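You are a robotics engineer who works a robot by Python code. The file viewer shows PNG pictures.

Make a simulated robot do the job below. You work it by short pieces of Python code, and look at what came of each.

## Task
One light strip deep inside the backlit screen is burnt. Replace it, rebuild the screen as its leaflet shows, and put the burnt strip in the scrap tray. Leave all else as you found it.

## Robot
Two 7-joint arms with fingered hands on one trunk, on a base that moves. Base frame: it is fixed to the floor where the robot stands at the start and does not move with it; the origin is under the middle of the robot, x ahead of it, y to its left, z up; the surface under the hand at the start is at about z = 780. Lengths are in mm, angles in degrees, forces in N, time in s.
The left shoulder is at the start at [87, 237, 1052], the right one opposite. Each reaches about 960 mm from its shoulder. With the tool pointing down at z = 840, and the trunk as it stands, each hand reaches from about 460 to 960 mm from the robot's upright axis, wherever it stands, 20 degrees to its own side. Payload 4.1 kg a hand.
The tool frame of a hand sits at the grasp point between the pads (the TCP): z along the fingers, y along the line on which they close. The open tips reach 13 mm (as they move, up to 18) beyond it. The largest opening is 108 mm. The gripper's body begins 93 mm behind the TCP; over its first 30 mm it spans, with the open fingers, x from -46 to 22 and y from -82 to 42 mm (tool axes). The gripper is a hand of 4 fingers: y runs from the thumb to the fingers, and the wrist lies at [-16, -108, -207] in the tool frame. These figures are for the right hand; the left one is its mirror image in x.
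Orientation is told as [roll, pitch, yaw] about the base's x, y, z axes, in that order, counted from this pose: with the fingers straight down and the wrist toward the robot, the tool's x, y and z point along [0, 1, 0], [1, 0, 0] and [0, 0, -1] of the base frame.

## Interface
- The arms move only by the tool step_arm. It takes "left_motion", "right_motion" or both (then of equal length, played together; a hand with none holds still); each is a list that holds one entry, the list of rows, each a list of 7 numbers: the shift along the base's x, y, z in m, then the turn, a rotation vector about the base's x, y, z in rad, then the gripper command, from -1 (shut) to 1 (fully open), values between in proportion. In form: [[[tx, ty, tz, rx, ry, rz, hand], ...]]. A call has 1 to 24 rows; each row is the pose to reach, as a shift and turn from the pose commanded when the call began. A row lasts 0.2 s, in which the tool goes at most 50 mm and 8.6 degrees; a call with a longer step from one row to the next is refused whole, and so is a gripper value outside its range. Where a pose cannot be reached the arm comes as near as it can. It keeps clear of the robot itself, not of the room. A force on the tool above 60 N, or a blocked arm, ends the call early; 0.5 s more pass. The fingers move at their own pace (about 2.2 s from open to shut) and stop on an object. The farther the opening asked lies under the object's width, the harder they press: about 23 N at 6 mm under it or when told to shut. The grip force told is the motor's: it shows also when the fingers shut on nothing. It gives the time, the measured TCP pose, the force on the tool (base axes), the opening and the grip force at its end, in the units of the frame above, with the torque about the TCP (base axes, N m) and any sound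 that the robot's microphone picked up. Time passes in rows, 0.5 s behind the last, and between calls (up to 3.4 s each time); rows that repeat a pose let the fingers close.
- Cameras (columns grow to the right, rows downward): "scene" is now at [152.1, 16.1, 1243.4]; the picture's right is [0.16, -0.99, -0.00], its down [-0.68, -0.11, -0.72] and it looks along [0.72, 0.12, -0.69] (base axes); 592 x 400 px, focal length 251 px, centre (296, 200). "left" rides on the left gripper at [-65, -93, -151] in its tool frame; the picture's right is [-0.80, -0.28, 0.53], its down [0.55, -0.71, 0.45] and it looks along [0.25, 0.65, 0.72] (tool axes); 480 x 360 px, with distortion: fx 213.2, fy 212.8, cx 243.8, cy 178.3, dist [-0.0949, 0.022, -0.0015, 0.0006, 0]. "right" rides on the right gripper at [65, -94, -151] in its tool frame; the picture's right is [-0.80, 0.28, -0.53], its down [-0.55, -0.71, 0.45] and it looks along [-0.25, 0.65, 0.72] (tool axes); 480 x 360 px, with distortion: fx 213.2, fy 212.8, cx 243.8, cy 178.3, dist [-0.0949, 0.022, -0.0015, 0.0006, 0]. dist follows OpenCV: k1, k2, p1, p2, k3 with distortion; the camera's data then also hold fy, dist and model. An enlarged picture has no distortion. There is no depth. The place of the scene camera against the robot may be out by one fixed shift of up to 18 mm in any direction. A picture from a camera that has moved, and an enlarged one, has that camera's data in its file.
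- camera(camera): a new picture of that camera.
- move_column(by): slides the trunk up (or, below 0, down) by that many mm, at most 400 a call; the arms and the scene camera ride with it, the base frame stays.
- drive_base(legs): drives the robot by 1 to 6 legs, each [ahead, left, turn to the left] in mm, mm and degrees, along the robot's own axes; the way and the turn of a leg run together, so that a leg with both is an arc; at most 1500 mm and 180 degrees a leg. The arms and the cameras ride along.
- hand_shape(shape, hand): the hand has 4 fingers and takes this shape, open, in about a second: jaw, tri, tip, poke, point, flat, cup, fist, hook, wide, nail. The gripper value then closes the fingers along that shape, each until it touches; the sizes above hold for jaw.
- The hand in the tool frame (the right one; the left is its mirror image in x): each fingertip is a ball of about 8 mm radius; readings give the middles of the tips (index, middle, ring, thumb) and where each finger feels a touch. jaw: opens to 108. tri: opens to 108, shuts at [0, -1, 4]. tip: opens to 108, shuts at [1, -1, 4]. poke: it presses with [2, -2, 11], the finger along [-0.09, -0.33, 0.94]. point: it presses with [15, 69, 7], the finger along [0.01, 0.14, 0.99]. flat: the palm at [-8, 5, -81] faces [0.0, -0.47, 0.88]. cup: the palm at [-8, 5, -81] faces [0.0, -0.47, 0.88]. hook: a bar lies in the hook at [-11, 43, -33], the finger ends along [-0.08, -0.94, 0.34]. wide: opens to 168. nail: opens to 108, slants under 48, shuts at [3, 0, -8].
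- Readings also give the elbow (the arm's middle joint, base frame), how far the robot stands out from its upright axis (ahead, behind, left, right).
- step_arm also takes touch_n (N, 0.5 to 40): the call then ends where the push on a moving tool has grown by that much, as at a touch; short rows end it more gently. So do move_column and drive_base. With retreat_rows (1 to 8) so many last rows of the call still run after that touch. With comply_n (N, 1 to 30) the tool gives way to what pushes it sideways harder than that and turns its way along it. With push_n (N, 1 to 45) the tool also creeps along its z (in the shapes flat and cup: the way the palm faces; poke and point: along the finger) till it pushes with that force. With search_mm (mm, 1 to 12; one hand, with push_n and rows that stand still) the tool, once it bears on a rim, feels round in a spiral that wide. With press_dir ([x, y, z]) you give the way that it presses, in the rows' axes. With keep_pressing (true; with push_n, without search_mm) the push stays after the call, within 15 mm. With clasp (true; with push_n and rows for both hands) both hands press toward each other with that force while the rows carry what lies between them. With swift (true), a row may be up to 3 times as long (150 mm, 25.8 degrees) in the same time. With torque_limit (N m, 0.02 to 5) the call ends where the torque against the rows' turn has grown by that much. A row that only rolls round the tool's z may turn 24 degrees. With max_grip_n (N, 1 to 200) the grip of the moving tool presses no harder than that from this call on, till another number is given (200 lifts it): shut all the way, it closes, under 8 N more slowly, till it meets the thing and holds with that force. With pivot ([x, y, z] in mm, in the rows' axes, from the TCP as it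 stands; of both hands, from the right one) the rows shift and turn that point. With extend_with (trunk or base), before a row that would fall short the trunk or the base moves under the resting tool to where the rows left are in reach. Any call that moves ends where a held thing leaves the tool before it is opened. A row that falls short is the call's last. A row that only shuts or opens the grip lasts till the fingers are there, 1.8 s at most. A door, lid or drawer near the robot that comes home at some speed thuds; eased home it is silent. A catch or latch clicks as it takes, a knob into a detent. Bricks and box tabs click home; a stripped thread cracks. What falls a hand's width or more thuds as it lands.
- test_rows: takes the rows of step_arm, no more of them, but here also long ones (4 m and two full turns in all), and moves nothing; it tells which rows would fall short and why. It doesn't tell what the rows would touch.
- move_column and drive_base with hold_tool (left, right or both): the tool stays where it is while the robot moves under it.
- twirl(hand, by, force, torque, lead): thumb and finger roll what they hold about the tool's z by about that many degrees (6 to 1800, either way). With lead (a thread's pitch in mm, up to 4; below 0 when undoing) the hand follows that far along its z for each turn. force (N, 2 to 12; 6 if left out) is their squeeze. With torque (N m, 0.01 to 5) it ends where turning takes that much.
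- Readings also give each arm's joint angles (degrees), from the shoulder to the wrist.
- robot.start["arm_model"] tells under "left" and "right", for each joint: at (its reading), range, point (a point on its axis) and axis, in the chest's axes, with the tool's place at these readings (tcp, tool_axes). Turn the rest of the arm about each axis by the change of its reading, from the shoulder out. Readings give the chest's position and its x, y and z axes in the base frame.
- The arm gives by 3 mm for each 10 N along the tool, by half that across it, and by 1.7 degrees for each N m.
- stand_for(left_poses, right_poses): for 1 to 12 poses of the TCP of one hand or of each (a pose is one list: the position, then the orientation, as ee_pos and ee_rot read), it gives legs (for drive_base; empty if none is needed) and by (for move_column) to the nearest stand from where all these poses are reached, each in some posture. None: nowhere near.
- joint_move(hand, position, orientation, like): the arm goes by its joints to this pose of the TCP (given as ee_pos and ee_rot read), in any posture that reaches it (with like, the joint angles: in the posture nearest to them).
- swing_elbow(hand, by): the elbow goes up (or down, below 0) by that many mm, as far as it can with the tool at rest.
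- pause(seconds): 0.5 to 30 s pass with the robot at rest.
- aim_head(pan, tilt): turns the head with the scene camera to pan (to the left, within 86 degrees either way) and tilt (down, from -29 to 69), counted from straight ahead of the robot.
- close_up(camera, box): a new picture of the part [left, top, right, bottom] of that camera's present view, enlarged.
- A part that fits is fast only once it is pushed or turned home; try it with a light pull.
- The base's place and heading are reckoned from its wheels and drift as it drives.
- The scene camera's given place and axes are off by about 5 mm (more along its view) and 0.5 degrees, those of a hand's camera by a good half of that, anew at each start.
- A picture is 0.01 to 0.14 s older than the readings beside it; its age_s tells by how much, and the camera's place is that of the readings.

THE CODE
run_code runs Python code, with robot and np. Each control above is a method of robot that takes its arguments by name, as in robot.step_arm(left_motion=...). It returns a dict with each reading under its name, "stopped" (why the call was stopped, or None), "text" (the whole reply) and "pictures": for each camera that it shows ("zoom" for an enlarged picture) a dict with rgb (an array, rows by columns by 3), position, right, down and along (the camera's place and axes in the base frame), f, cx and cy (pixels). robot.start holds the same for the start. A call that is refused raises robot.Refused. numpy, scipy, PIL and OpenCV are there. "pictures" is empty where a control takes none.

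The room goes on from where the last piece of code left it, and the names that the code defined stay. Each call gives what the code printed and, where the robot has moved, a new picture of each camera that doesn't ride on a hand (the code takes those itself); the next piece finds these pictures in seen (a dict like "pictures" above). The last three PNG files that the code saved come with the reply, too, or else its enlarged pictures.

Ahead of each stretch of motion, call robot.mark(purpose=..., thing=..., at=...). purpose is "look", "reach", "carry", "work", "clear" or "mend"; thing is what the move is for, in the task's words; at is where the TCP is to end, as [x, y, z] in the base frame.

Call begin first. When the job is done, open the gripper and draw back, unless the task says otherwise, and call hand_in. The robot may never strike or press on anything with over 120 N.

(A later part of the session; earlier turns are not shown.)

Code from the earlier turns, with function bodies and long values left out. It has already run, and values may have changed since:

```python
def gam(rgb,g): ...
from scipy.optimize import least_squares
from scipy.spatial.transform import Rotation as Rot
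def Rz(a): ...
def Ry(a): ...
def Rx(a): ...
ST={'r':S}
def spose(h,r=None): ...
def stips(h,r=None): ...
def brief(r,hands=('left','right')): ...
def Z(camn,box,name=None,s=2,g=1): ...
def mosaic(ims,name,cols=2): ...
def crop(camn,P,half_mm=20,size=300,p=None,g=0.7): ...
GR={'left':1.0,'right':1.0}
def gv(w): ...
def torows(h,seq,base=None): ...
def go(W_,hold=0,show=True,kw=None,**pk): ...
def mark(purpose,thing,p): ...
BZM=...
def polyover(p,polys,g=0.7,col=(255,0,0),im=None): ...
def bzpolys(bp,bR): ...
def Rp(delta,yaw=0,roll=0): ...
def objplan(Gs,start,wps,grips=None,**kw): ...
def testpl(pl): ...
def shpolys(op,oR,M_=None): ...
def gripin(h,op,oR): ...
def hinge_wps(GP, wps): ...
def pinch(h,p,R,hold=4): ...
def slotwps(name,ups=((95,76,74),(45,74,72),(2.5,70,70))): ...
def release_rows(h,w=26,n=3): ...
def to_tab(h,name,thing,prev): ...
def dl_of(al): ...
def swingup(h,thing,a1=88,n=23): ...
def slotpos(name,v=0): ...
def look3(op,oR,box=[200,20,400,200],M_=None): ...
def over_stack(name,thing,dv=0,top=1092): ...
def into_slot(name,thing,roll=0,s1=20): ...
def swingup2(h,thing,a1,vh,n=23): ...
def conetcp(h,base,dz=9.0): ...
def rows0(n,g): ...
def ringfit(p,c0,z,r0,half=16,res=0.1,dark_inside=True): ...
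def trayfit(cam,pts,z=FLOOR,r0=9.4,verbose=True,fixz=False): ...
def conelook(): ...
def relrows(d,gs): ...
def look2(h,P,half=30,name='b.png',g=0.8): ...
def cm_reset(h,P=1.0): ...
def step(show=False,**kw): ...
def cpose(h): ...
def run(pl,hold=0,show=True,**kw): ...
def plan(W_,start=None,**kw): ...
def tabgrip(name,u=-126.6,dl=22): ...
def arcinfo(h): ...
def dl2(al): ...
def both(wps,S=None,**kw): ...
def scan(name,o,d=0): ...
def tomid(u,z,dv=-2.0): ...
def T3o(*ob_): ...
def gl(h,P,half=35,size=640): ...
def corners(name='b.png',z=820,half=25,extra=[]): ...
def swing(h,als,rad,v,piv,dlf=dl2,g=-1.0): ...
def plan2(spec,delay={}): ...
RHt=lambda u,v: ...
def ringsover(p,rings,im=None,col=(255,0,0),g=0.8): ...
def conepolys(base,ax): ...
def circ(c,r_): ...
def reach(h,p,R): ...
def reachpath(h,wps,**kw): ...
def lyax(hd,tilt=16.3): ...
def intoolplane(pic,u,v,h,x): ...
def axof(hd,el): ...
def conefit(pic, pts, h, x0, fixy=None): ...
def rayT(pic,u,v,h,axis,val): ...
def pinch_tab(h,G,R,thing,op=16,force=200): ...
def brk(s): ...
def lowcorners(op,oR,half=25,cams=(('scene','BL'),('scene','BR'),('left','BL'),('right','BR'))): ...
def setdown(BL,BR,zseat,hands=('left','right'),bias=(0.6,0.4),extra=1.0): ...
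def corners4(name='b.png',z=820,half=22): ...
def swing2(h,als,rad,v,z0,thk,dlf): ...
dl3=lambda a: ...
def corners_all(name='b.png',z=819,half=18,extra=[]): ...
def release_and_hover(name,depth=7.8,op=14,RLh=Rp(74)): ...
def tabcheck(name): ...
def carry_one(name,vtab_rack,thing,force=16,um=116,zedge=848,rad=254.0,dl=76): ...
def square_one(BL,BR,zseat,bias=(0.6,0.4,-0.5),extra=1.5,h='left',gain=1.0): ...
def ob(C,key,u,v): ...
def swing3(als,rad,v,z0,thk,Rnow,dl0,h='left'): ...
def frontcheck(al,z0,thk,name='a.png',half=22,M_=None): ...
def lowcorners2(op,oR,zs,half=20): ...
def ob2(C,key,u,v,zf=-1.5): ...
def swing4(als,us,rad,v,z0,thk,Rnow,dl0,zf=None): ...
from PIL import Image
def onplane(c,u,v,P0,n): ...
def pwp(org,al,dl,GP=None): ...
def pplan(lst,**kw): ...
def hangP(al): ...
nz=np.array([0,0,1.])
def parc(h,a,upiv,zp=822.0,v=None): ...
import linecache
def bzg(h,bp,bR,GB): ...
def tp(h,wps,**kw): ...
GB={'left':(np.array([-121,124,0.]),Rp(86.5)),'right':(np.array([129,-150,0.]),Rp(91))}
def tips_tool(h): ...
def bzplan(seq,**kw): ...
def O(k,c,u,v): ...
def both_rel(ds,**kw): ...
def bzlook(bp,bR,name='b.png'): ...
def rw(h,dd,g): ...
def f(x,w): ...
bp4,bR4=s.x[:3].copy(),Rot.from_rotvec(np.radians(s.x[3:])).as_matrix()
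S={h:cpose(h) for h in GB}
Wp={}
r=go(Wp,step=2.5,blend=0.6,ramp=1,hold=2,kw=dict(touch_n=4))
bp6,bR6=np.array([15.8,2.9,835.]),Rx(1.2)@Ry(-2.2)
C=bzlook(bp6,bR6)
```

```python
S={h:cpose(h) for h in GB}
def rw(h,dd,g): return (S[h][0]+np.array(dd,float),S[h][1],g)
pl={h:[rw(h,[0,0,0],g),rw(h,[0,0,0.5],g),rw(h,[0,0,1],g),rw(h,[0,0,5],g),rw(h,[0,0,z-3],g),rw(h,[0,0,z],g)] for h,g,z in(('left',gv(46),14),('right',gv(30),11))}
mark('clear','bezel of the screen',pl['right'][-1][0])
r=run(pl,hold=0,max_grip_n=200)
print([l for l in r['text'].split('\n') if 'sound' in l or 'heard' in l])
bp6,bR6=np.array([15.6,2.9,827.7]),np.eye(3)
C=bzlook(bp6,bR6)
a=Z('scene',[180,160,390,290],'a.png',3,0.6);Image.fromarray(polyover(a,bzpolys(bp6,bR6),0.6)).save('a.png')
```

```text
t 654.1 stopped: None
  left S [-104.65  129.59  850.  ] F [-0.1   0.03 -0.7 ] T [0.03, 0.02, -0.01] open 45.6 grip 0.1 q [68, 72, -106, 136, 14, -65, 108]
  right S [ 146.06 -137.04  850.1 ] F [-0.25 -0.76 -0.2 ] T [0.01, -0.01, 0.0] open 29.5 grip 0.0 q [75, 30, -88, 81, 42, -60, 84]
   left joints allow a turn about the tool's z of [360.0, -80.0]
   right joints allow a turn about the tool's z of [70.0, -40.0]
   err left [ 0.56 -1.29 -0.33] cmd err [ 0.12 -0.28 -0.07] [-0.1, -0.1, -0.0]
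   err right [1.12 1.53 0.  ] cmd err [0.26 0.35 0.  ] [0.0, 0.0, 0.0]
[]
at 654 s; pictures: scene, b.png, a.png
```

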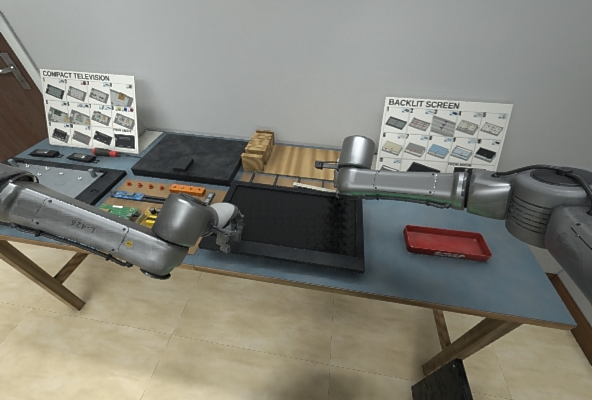

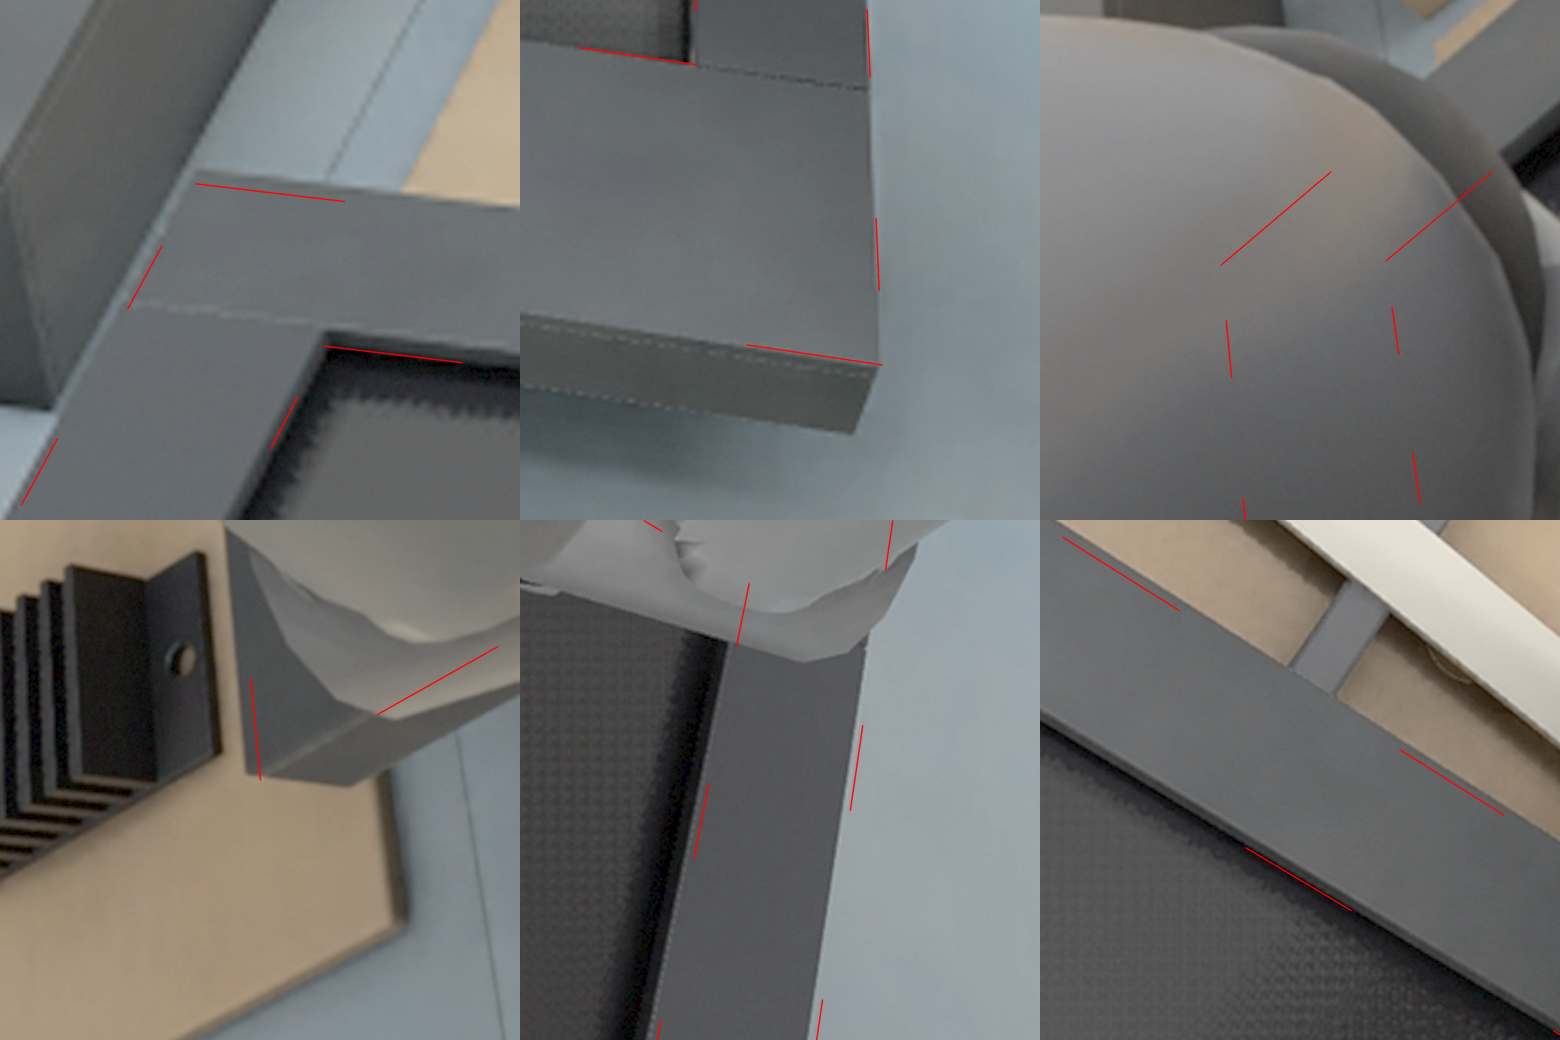

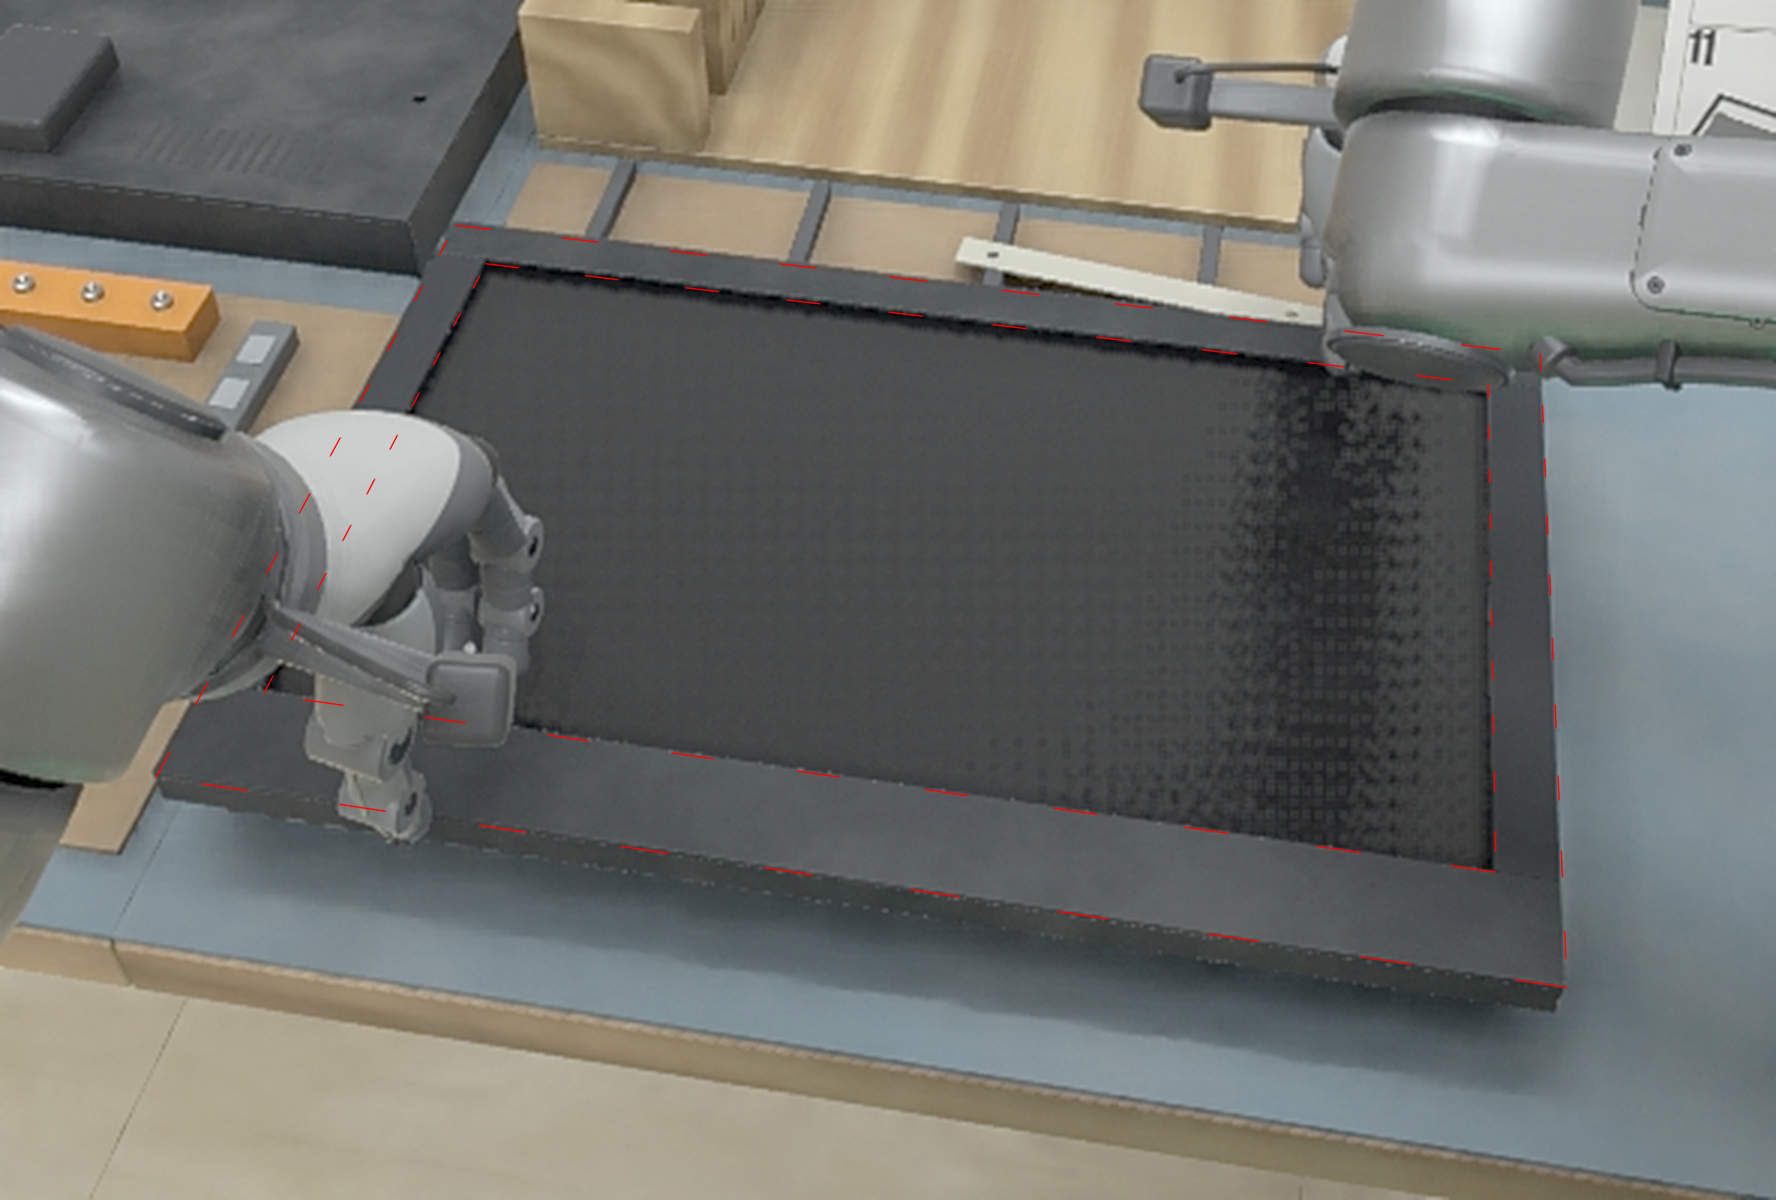

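```python
S={h:cpose(h) for h in GB};pl={}
for h,tu in(('left',-103.0),('right',145.0)):
    p,R=S[h];d=np.array([tu-p[0],0,0]);z1=827.7+12.0+2.0
    pl[h]=[(p+d*k+[0,0,(z1-p[2])*kz],R,gv(g)) for k,kz,g in((0.3,0,3),(0.6,0.1,3),(1,0.3,3),(1,0.7,3),(1,1,3))]
mark('work','bezel of the screen',pl['right'][-1][0]-[0,0,3])
r=run(pl,hold=0)
if not r['stopped']:
    r=step(False,left_motion=rows0(8,GR['left']),right_motion=rows0(8,GR['right']),push_n=12);brief(r,('left','right'));print(r['text'][:400])
    print([l for l in r['text'].split('\n') if 'sound' in l or 'heard' in l or 'snap' in l or 'click' in l])
    for h in GB: print(h,stips(h)[[0,1,3]])
C=bzlook(bp6,bR6)
```

```text
t 657.0 stopped: None
  left S [-102.13  130.25  842.1 ] F [ 0.26 -1.14 -0.3 ] T [0.03, -0.02, -0.03] open 5.1 grip 0.1 q [68, 72, -106, 135, 13, -65, 108]
  right S [ 145.37 -137.56  841.  ] F [-0.34 -0.73 -0.7 ] T [-0.02, -0.02, -0.01] open 2.5 grip 0.2 q [74, 30, -88, 80, 42, -60, 84]
   right_touch [[9.1, 9.9, 13.3], None, None, None]
   left joints allow a turn about the tool's z of [360.0, -80.0]
   right joints allow a turn about the tool's z of [70.0, -40.0]
   err left [ 0.87 -0.35  0.4 ] cmd err [ 0.17 -0.07  0.08] [-0.0, -0.0, -0.1]
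   err right [ 0.37  0.67 -0.7 ] cmd err [ 0.07  0.13 -0.14] [0.0, 0.0, 0.0]
t 658.7 stopped: None
  left S [-101.72  130.22  840.8 ] F [-0.73  2.97 12.1 ] T [-0.02, 0.16, -0.01] open 3.3 grip 0.1 q [67, 71, -106, 134, 13, -64, 108]
  right S [ 146.64 -138.49  839.7 ] F [ 0.28  0.86 12.  ] T [0.05, -0.12, 0.01] open 2.8 grip 0.0 q [74, 29, -88, 80, 41, -59, 84]
   left_mean force [-1.84, 2.12, 10.92]
   left_touch [None, None, None, [-4.0, -14.4, 13.2]]
   right_mean force [0.88, 0.9, 9.9]
   right_touch [[9.7, 9.4, 12.6], [-14.2, 5.9, 12.2], None, None]
   left joints allow a turn about the tool's z of [360.0, -80.0]
   right joints allow a turn about the tool's z of [70.0, -40.0]
   heard snap
time_s: 658.7
left_ee_pos: [484.3, 183.3, 840.8]
left_ee_rot: [0.0, -1.4, 18.6]
left_force: [-1.6, 2.6, 12.1]
left_mean force: [-1.84, 2.12, 10.92]
left_ft_torque: [-0.07, 0.15, -0.01]
left_opening: 3.3
left_grasp_force: 0.1
left_shape: tri
left_fingertips: [[-10.2, 9.6, 4.0], [10.4, 9.3, 4.2], [27.6, -7.0, -59.9], [-0.5, -9.4, 3.6]]
left_touch: [-, -, -, [-4.0, -14.4, 13.2]]
left_joint angles: [6
['heard: snap']
left [[ -91.89  120.15  837.04]
 [ -92.45  140.74  836.83]
 [-111.02  129.6   836.97]]
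right [[ 155.03 -129.01  835.15]
 [ 154.58 -148.63  835.34]
 [ 136.96 -137.55  836.69]]
at 659 s; pictures: scene, b.png
```

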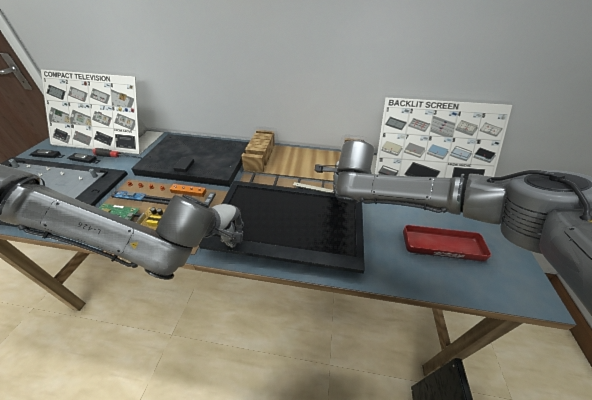

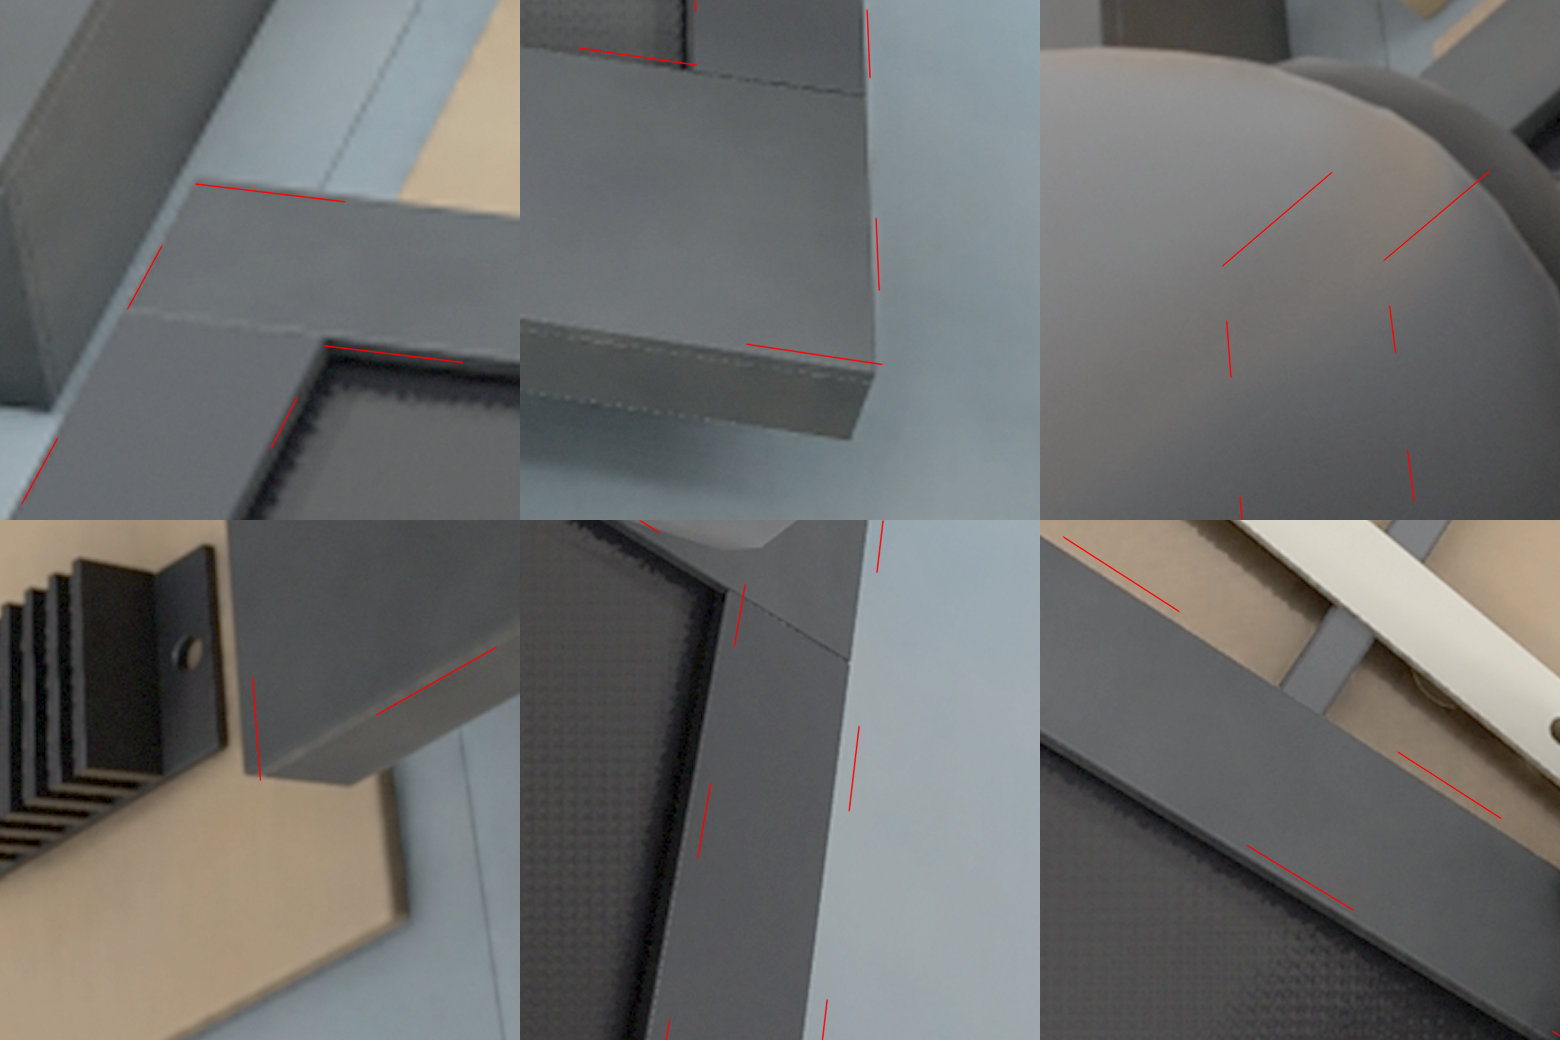

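```python
p,R=spose('right')
ims=[];C={}
for i,(cam,P,hf) in enumerate((('left',p+R@np.array([0,-25,-25.]),50),('right',p+R@np.array([0,-25,-25.]),45),('right',np.array([200,-55,795.]),110),('scene',np.array([200,-55,795.]),110))):
    o=crop(cam,np.array(P,float),hf,760)
    if o is None: ims.append(np.zeros((760,760,3),np.uint8));continue
    o['off']=((i%2)*760,(i//2)*760);C[i]=o;ims.append(gam(o['rgb'],0.7))
mosaic(ims,'a.png',2)
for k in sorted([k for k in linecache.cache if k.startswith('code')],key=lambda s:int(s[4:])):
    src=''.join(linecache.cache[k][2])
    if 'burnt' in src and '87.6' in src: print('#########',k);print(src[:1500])
```

```text
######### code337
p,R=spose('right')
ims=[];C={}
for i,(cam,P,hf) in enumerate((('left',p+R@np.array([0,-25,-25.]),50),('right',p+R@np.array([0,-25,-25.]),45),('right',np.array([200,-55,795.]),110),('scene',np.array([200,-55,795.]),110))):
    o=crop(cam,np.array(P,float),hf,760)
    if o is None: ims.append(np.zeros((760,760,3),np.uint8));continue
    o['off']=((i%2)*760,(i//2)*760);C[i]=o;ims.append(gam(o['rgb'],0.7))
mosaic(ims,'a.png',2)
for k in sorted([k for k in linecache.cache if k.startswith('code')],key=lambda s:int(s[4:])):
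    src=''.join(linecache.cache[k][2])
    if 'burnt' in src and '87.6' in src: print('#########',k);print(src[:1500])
at 659 s; pictures: a.png
```

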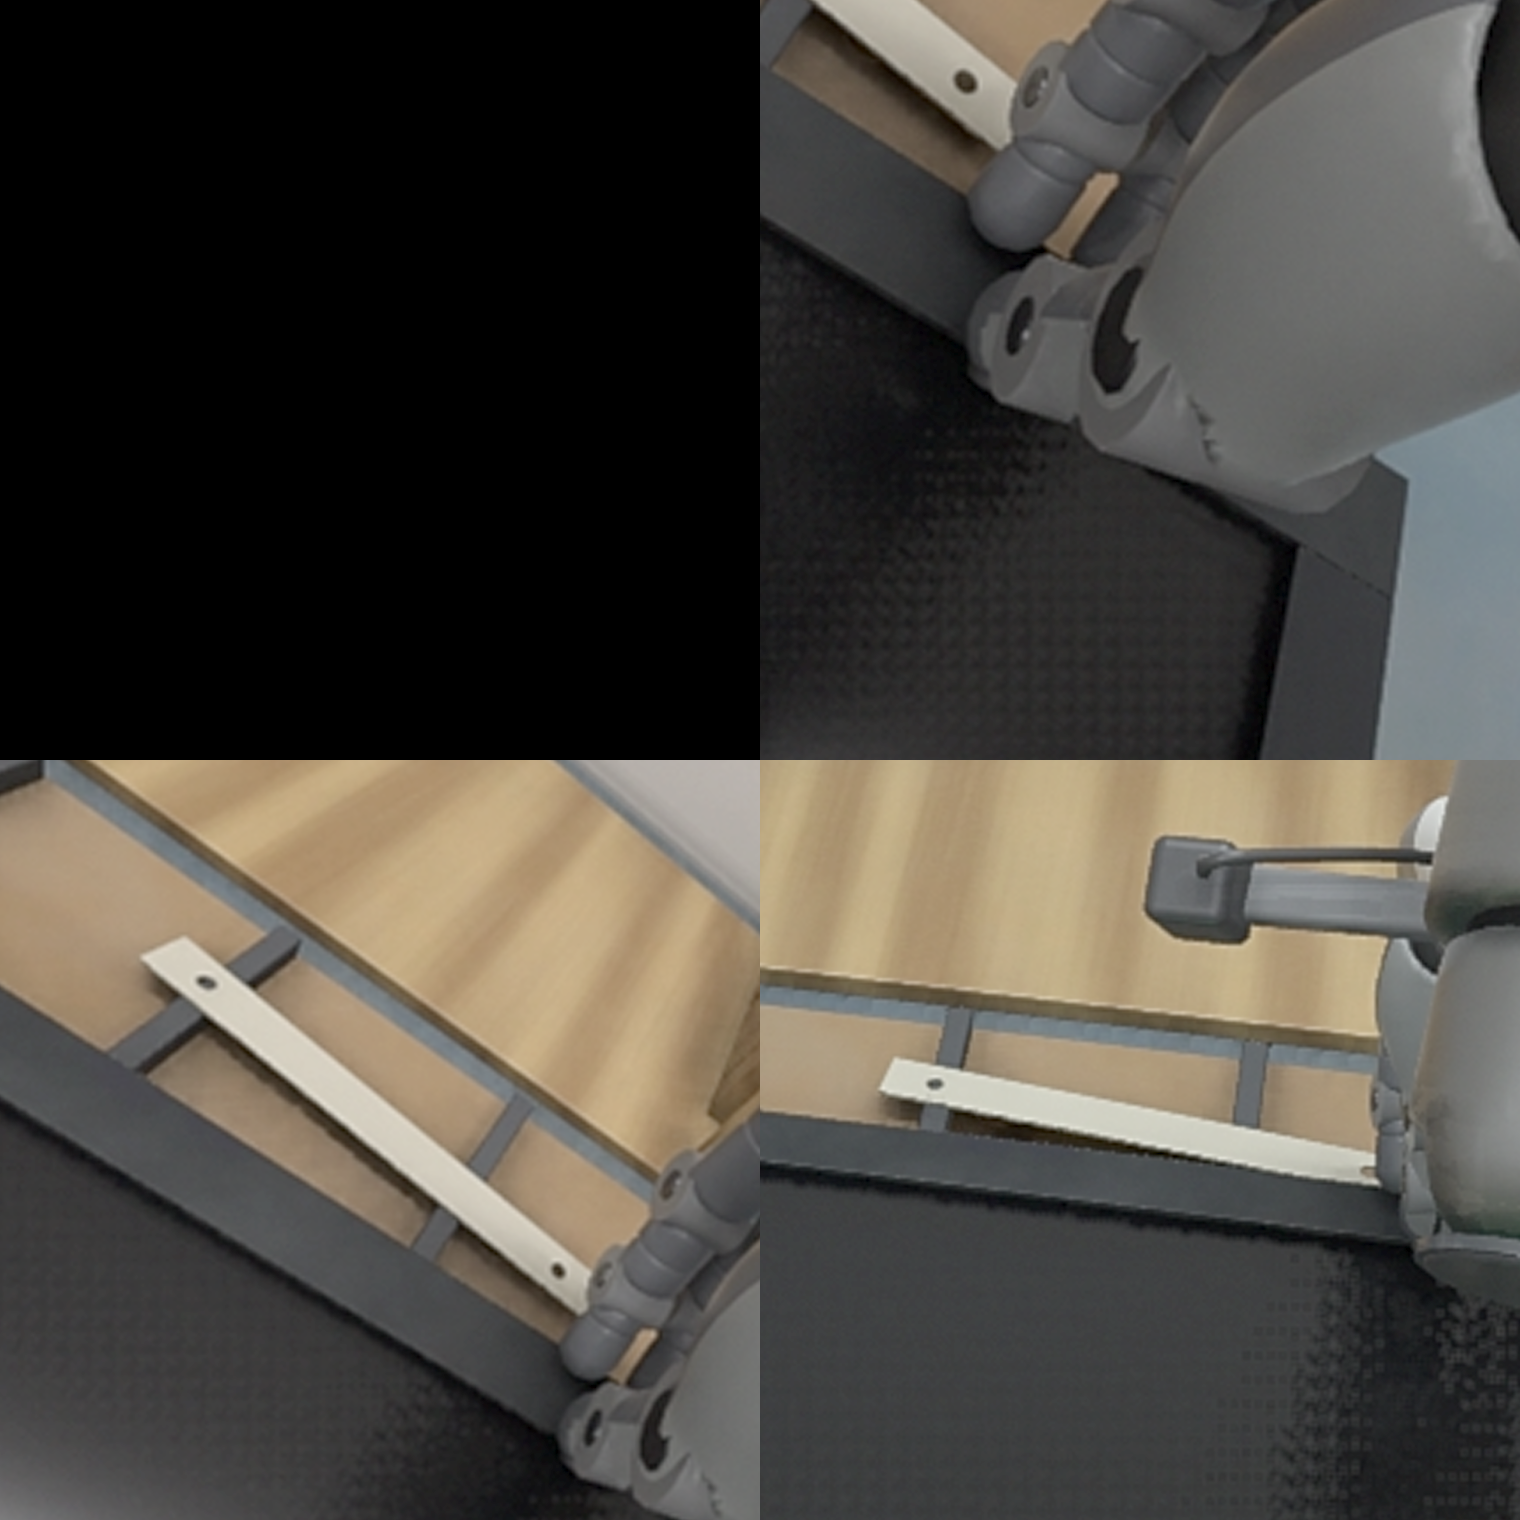

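```python
print('holeL',T3o((C[2],206,982),(C[3],935,1084)))
print('farL',T3o((C[2],185,936),(C[3],896,1057)))
print('nearL',T3o((C[2],141,957),(C[3],880,1091)))
print('holeR',T3o((C[2],559,1270),(C[3],1370,1170)))
for z in (796,798):
    print(z,[np.round(onplane(C[2],u,v,[0,0,z],nz),1).tolist() for u,v in((206,982),(559,1270),(185,936),(141,957))],[np.round(onplane(C[3],u,v,[0,0,z],nz),1).tolist() for u,v in((935,1084),(1370,1170),(896,1057),(880,1091))])
for nm,(u,v),x in(('IP',(1022,325),9),('IPback',(1000,402),9),('MCP',(1120,335),11),('MCPback',(1090,445),11),('nail',(975,378),5),('thenar',(1310,512),0)):
    X=onplane(C[1],u,v,p+R@np.array([x,0,0.]),R[:,0]);print(nm,R.T@(X-p))
n=0
for k in sorted([k for k in linecache.cache if k.startswith('code')],key=lambda s:int(s[4:])):
    src=''.join(linecache.cache[k][2])
    if 'burnt' in src and k!='code337' and int(k[4:])<300 and 'Note' not in src:
        n+=1;print('#########',k);print(src[:700])
```

```text
holeL (array([208.81,   6.44, 799.29]), [0.3, 0.3])
farL (array([218.24,  19.54, 799.66]), [0.5, 0.5])
nearL (array([204.56,  22.02, 797.71]), [0.3, 0.3])
holeR (array([ 197.26, -120.51,  795.48]), [1.1, 1.1])
796 [[211.3, 7.7, 796.0], [196.1, -119.3, 796.0], [221.0, 21.1, 796.0], [205.6, 22.7, 796.0]] [[213.0, 7.2, 796.0], [197.6, -121.4, 796.0], [223.3, 20.5, 796.0], [207.0, 22.5, 796.0]]
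798 [[209.6, 6.8, 798.0], [194.6, -118.9, 798.0], [219.2, 20.0, 798.0], [204.0, 21.6, 798.0]] [[210.7, 6.8, 798.0], [195.3, -121.3, 798.0], [220.9, 20.1, 798.0], [204.6, 22.2, 798.0]]
IP [  9.   -16.65  -5.98]
IPback [  9.   -28.33  -8.  ]
MCP [ 11.   -29.09 -38.58]
MCPback [ 11.   -41.73 -39.34]
nail [  5.   -16.96  14.34]
thenar [ -0.   -47.02 -60.99]
######### code156
pr_,Rr_=cpose('right')
gs=np.array([24.2,110.5,806.])
mark("reach","burnt strip",gs+[0,0,-19])
Wp={'right':[(pr_+[0,0,22],R0t,-1.0),(np.array([20,-80,835.]),Rz(12)@R0t,-1.0),(np.array([18,-100,830.]),Rz(15)@R0t,-1.0)],
    'left':[(np.array([23,200,848.]),R0t,gv(27)),(gs+[0,12,28],R0t,gv(27)),(gs,R0t,gv(27))]}
pl=plan(Wp,step=22,blend=20,ramp=2.5);ok=testpl(pl)
if ok:
    r=run(pl,hold=1,max_grip_n=11);print(r['left_fingertips'],r['right_fingertips'],r.get('right_touch'))
    C2=look2('left',[28,105,800],45,name='c.png',g=0.7)
######### code158
mark("work","burnt strip",[23.5,110,795])
r=step(True,left_motion=[[[0,0,0,0,0,0,gv(24)]]*2+[[0,0,0,0,0,0,-1]]*2],push_n=3,max_grip_n=8)
print(r['left_fingertips'],r.get('left_touch'),stips('left')[[0,3]])
C2=look2('left',[23.2,108,790],32,name='c.png',g=0.7)
######### code160
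p,R=cpose('left')
mark("carry","burnt strip",[200,-25,797])
r=run({'left':[(p+[0,0,d],R,-1.0) for d in (4,11,19,26,30)]},max_grip_n=11)
print(r['left_fingertips'],r.get('left_touch'))
C2=look2('left',[23.2,85,810],95,name='c.png',g=0.7)
pp=ZP('scene',[[150,-130,790],[260,230,790],[150,230,790],[260,-130,790]],None,1)
ortho([zoom('scene',[232,160,300,205]),zoom('scene',[285,160,353,205])],793,(140,275),(-150,235),0.25,'a.png',g=0.8);
######### code162
RS=Rz(-13.7)@Rp(89)
d_=np.array([0.237,0.972,0]);n_=np.array([0.972,-0.237,0])
g=np.array([23.6,30,0])+d_*59-n_*0.6;g[2]=788
p,R=cpose('left')
mark("mend","burnt strip",g)
r=go({'left':[(p+[2,-3,9],R,gv(10)),(g+[-1,0,16],RS,gv(23)),(g,RS,gv(24))]},step=7,astep=4,blend=6,ramp=1.5)
if not r['stopped']:
    r=step(True,left_motion=rows0(5,gv(24)),push_n=4)
    print(r['left_fingertips'],r.get('left_touch'),stips('left')[[0,3]])
    C2=look2('left',g+[0,0,2],32,name='c.png',g=0.7)
######### code164
mark("carry","burnt strip",[215,-41,797])
r=step(True,left_motion=rel([[0,0,4],[0,0,12],[0,0,19],[0,0,22]],-1))
print(r['left_fingertips'],r.get('left_touch'),stips('left')[[0,3]])
C2=look2('left',[38,80,803],90,name='c.png',g=0.7);C3=look2('left',spose('left')[0],24,name='b.png',g=0.6)
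######### code169
d_=np.array([0.42,0.907,0]);n_=np.array([0.907,-0.42,0]);RS=Rz(-24.8)@R0t
cen=np.array([89.5,70.8,792.8]);g=cen+d_*3+n_*0.6;g[2]=798.4
mark("mend","burnt strip",g)
r=robot.hand_shape(shape='tip',hand='left');upd(r,False);GR['left']=1.0
p,R=cpose('left');sl=Slerp([0,1],Rot.from_matrix([R,RS]));e=g+[0,0,30]
seq=[(p+(e-p)*s,sl(s).as_matrix(),gv(w)) for s,w in zip([0.1,0.25,0.4,0.55,0.7,0.82,0.92,1],[94,83,72,61,50,39,29,24])]+[(g+[0,0,z],RS,gv(23)) for z in (24,15,8,4)]
r=run({'left':seq});print(r['left_fingertips'],r.get('left_touch'),stips('left')[[0,3]])
C2=look2('left',g+[0,0,5],50,name='c.png',g=0.7)
######### code171
p,R=cpose('left')
RPk=Rz(-2)@Rp(86);gp_=np.array([194,-52,808.])
mark("carry","burnt strip",gp_)
Wp={'left':[(p+[0,0,48],RS,-1.0),(np.array([190,-40,850.]),RPk,-1.0),(gp_+[0,0,18],RPk,-1.0),(gp_,RPk,-1.0)]}
pl=plan(Wp,step=22,blend=[18,20,10],ramp=3);ok=testpl(pl)
if ok:
    r=run(pl)
    print(r['left_fingertips'],r.get('left_touch'),r.get('right_touch'))
    C2=look2('left',[195,-55,800],90,name='c.png',g=0.7)
######### code172
p,R=cpose('left');q=np.array([194.3,-53.2,805.2])
mark("clear","burnt strip",[196,40,850])
seq=[(q,R,-1.0),(q,R,-1.0),(q+[2,0,0],R,gv(9)),(q+[4,0,0],R,gv(18)),(q+[6,0,1],R,gv(26)),(q+[6,0,3],R,gv(30)),(q+[6,0,12],R,gv(30))]
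seq+=plan({'left':[(q+[4,5,38],R,gv(30)),(np.array([196,110,850.]),Rz(3.7)@Rp(87.5),gv(30))]},start={'left':(q+[6,0,12],R)},step=32,blend=25,ramp=1.5)['left']
seq=[(p_,R_,g_ if i<7 else gv(30)) for i,(p_,R_,g_) in enumerate(seq)]
r=run({'left':seq})
a_=Z('scene',[232,160,353,225],'a.png',s=2.5,g=0.8)
l,rr=Z('left',[120,60,480,330],None,1.6),Z('right',[150,0,480,247],None,1.6);mosaic([gam(l['rgb'],0.7),gam(rr['rgb'],0.7)],'b.png')
at 659 s; pictures: none, as the robot has not moved
```

```python
hl,hr=np.array([210.3,7.2,797.]),np.array([195.4,-120.,797.]);sd=(hl-hr)/np.linalg.norm(hl-hr);yawS=-np.degrees(np.arctan2(sd[0],sd[1]));print(yawS)
gs=hl-sd*36;print(gs)
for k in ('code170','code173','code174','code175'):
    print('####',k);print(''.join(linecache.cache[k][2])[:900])
for h in('left','right'):
    for dl in(88,80):
        RS=Rz(yawS)@Rp(dl);p,R=cpose(h)
        ws=[(p+[0,0,40],R,0.),(gs+[0,0,60],RS,0.),(gs+[0,0,2],RS,0.),(gs+[0,0,70],RS,0.),(np.array([100,-250,880.]),Rp(dl-10),0.),(np.array([29,-425,850.]),Rp(dl-15),0.),(np.array([29,-425,800.]),Rp(dl-15),0.)]
        other='right' if h=='left' else 'left';po,Ro=cpose(other)
        away=(np.array([100,-750,1000.]),Rp(70),0.) if other=='right' else (np.array([-20,300,950.]),Rp(70),0.)
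        rr=robot.test_rows(**{h+'_motion':[torows(h,ws)],other+'_motion':[torows(other,[(po+[0,0,40],Ro,0.)]+[away]*6)]});print(h,dl,rr['text'].split('\n')[0][:500])
```

```text
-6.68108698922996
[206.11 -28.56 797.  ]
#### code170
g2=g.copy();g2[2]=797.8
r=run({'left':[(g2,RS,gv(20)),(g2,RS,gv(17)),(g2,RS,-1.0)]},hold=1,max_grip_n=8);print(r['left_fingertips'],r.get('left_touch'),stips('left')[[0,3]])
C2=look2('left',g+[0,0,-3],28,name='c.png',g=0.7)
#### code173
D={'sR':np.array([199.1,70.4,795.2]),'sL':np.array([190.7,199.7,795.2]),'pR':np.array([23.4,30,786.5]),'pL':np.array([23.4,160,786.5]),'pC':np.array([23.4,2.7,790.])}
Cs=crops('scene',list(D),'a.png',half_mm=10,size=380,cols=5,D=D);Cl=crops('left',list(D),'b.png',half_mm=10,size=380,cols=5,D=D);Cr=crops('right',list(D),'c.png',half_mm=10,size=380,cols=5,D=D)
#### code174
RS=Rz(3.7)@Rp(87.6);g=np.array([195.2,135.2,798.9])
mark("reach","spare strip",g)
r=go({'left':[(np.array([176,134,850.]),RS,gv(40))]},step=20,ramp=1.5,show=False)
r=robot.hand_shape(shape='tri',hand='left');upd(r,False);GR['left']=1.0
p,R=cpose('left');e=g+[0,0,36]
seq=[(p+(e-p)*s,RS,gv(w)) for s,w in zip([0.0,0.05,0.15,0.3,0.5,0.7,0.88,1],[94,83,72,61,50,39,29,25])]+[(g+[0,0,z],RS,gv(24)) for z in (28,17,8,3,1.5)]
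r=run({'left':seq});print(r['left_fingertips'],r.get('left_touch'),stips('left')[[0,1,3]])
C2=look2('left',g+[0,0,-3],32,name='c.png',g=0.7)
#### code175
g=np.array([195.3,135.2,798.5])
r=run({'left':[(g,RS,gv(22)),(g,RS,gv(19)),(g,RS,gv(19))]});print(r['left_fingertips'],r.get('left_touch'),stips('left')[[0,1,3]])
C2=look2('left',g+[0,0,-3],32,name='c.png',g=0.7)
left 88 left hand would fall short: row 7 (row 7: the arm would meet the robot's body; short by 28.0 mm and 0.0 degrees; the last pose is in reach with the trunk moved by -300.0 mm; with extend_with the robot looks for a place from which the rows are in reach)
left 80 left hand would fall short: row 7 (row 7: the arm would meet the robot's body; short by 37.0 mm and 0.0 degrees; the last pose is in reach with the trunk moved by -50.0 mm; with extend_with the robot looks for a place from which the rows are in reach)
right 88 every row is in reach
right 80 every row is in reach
at 659 s; pictures: scene
```

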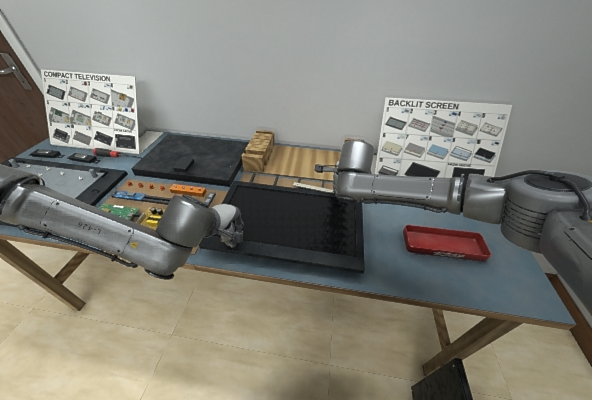

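```python
RS=Rz(yawS)@Rp(89)
p,R=cpose('right');pL,RL=cpose('left')
hv=gs+np.array([2.5,0,42.])
spec={'right':([(p+[0,0,22],R,gv(3)),(hv+[-8,-14,22],RS,gv(24)),(hv,RS,gv(24))],dict(step=22,blend=[12,12],ramp=2)),
      'left':([(pL+[0,0,30],RL,gv(10)),(np.array([-55,225,955.]),Rp(68),gv(70))],dict(step=24,blend=20,ramp=2))}
pl=plan2(spec)
if testpl(pl):
    mark('reach','burnt strip',hv)
    r=run(pl,hold=1)
    print(stips('right')[[0,1,3]])
    C_old=C;ims=[];C={}
    for i,(cam,P,hf) in enumerate((('right',hl,30),('right',gs+[0,-10,0],45),('scene',hl,30),('left',hl,30))):
        o=crop(cam,np.array(P,float),hf,700)
        if o is None: ims.append(np.zeros((700,700,3),np.uint8));continue
        o['off']=((i%2)*700,(i//2)*700);C[i]=o;ims.append(gam(o['rgb'],0.8))
    mosaic(ims,'a.png',2)
```

```text
9 rows: every row is in reach
t 661.3 stopped: None
  right S [209.86 -25.43 831.3 ] F [-0.22 -0.03  0.5 ] T [-0.03, -0.0, 0.0] open 23.0 grip 0.0 q [81, -3, -91, 29, 58, -53, 72]
  left S [-54.33 226.11 949.5 ] F [-0.7   0.44  0.7 ] T [-0.02, -0.0, 0.02] open 66.2 grip 0.1 q [64, 91, -100, 134, -7, -53, 111]
   left joints allow a turn about the tool's z of [340.0, -90.0]
   right joints allow a turn about the tool's z of [0.0, -40.0]
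   err right [ 1.25  3.13 -7.7 ] cmd err [ 1.25  3.13 -7.7 ] [-0.14, 0.52, 0.02]
   err left [ 0.67  1.11 -5.5 ] cmd err [ 0.67  1.11 -5.5 ] [0.09, 0.1, 0.38]
[[229.97 -17.42 826.93]
 [228.66 -36.29 828.2 ]
 [189.74 -23.8  828.53]]
at 661 s; pictures: scene, a.png
```

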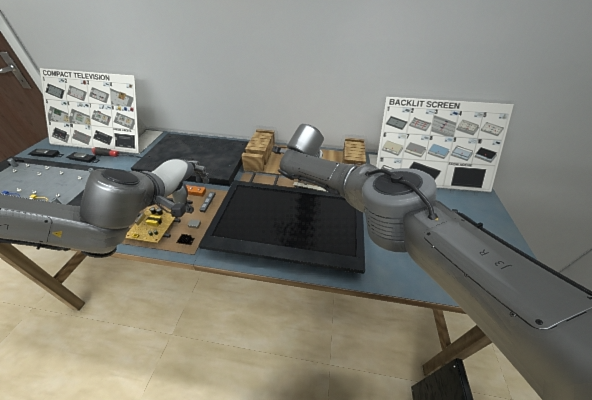

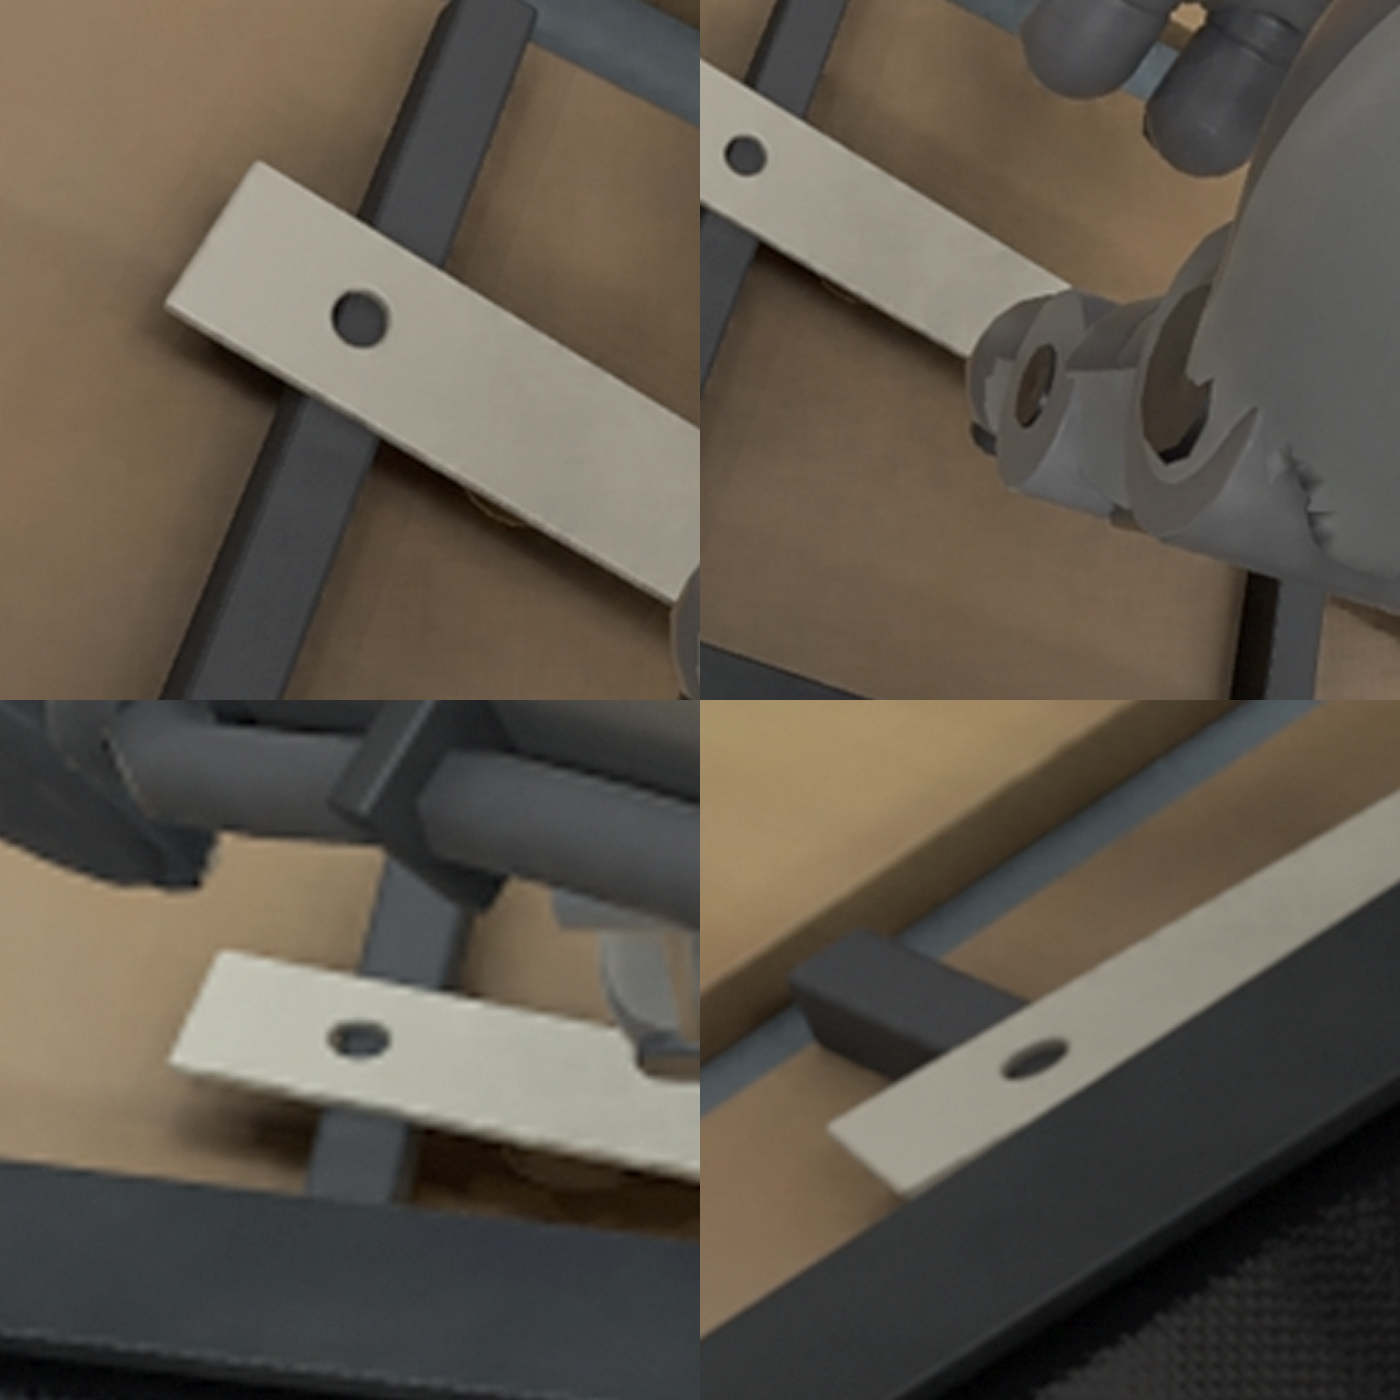

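```python
print('hole',T3o((C[0],361,318),(C[2],359,1039),(C[3],1035,1058)),T3o((C[0],361,318),(C[2],359,1039)))
print('farL',T3o((C[0],258,160),(C[2],222,950),(C[3],828,1127)),T3o((C[0],258,160),(C[2],222,950)))
print('nearL',T3o((C[0],166,300),(C[2],170,1060),(C[3],900,1195)),T3o((C[0],166,300),(C[2],170,1060)))
for z in(795.2,797):
    print(z,[np.round(onplane(C[0],u,v,[0,0,z],nz),1).tolist() for u,v in((361,318),(258,160),(166,300),(698,428),(676,598))],np.round(onplane(C[1],1070,289,[0,0,z],nz),1),np.round(onplane(C[1],968,356,[0,0,z],nz),1))
print([l for l in ST['r']['text'].split('\n') if 'chest position' in l or 'elbow' in l])
```

```text
hole (array([214.49,   6.94, 794.66]), [0.1, 0.1, 0.1]) (array([214.3 ,   6.95, 795.01]), [0.1, 0.1])
farL (array([224.3 ,  20.59, 794.46]), [0.1, 0.2, 0.2]) (array([223.91,  20.56, 795.06]), [0.0, 0.0])
nearL (array([209.24,  22.72, 794.01]), [0.2, 0.3, 0.2]) (array([208.81,  22.64, 794.73]), [0.1, 0.1])
795.2 [[214.2, 6.9, 795.2], [223.8, 20.6, 795.2], [208.6, 22.8, 795.2], [218.0, -26.4, 795.2], [202.2, -28.7, 795.2]] [215.8 -40.2 795.2] [201.9 -28.5 795.2]
797 [[213.4, 7.3, 797.0], [222.9, 20.8, 797.0], [207.8, 23.0, 797.0], [217.2, -25.6, 797.0], [201.5, -27.9, 797.0]] [214.9 -39.4 797. ] [201.1 -27.8 797. ]
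['left_elbow: [74.0, 425.4, 1248.8]', 'right_elbow: [504.2, -168.0, 1109.4]', 'chest position: [60.9, -204.9, 1192.0]']
at 661 s; pictures: none, as the robot has not moved
```

```python
RS=Rz(-7.0)@Rp(88);G=np.array([210.8,-27.5,797.9])
pl=plan({'right':[(G,RS,gv(24))]},step=10,ramp=1.5)
if testpl(pl):
    mark('reach','burnt strip',G)
    r=run(pl,hold=1,touch_n=4,max_grip_n=5)
    print(stips('right')[[0,1,3]])
    ims=[gl('right',G+[0,0,-3],32,700),gl('left',G+[0,0,5],45,700)];mosaic(ims,'a.png',2)
```

```text
5 rows: every row is in reach
t 663.8 stopped: stopped in row 6 (right hand): the force on the tool changed by as much as was asked; the commanded pose now lies on the row's line, as far along as the tool got
  right S [209.31 -29.77 798.9 ] F [-0.35 -0.1   0.9 ] T [0.02, 0.0, -0.02] open 23.1 grip 0.1 q [84, -8, -124, 23, 87, -42, 76]
   right_touch [None, None, None, [2.8, -23.6, 12.9]]
   right joints allow a turn about the tool's z of [0.0, -30.0]
   stopped in row 6 (right hand) the force on the tool changed by as much as was asked; the commanded pose now lies on the row's line, as far along as the tool got
   err right [-1.49 -2.27  1.  ] cmd err [-1.49 -2.27  1.  ] [-0.2, 0.02, -0.07]
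[[229.57 -21.92 795.03]
 [228.1  -40.77 796.33]
 [189.27 -28.   795.6 ]]
at 664 s; pictures: scene, a.png
```

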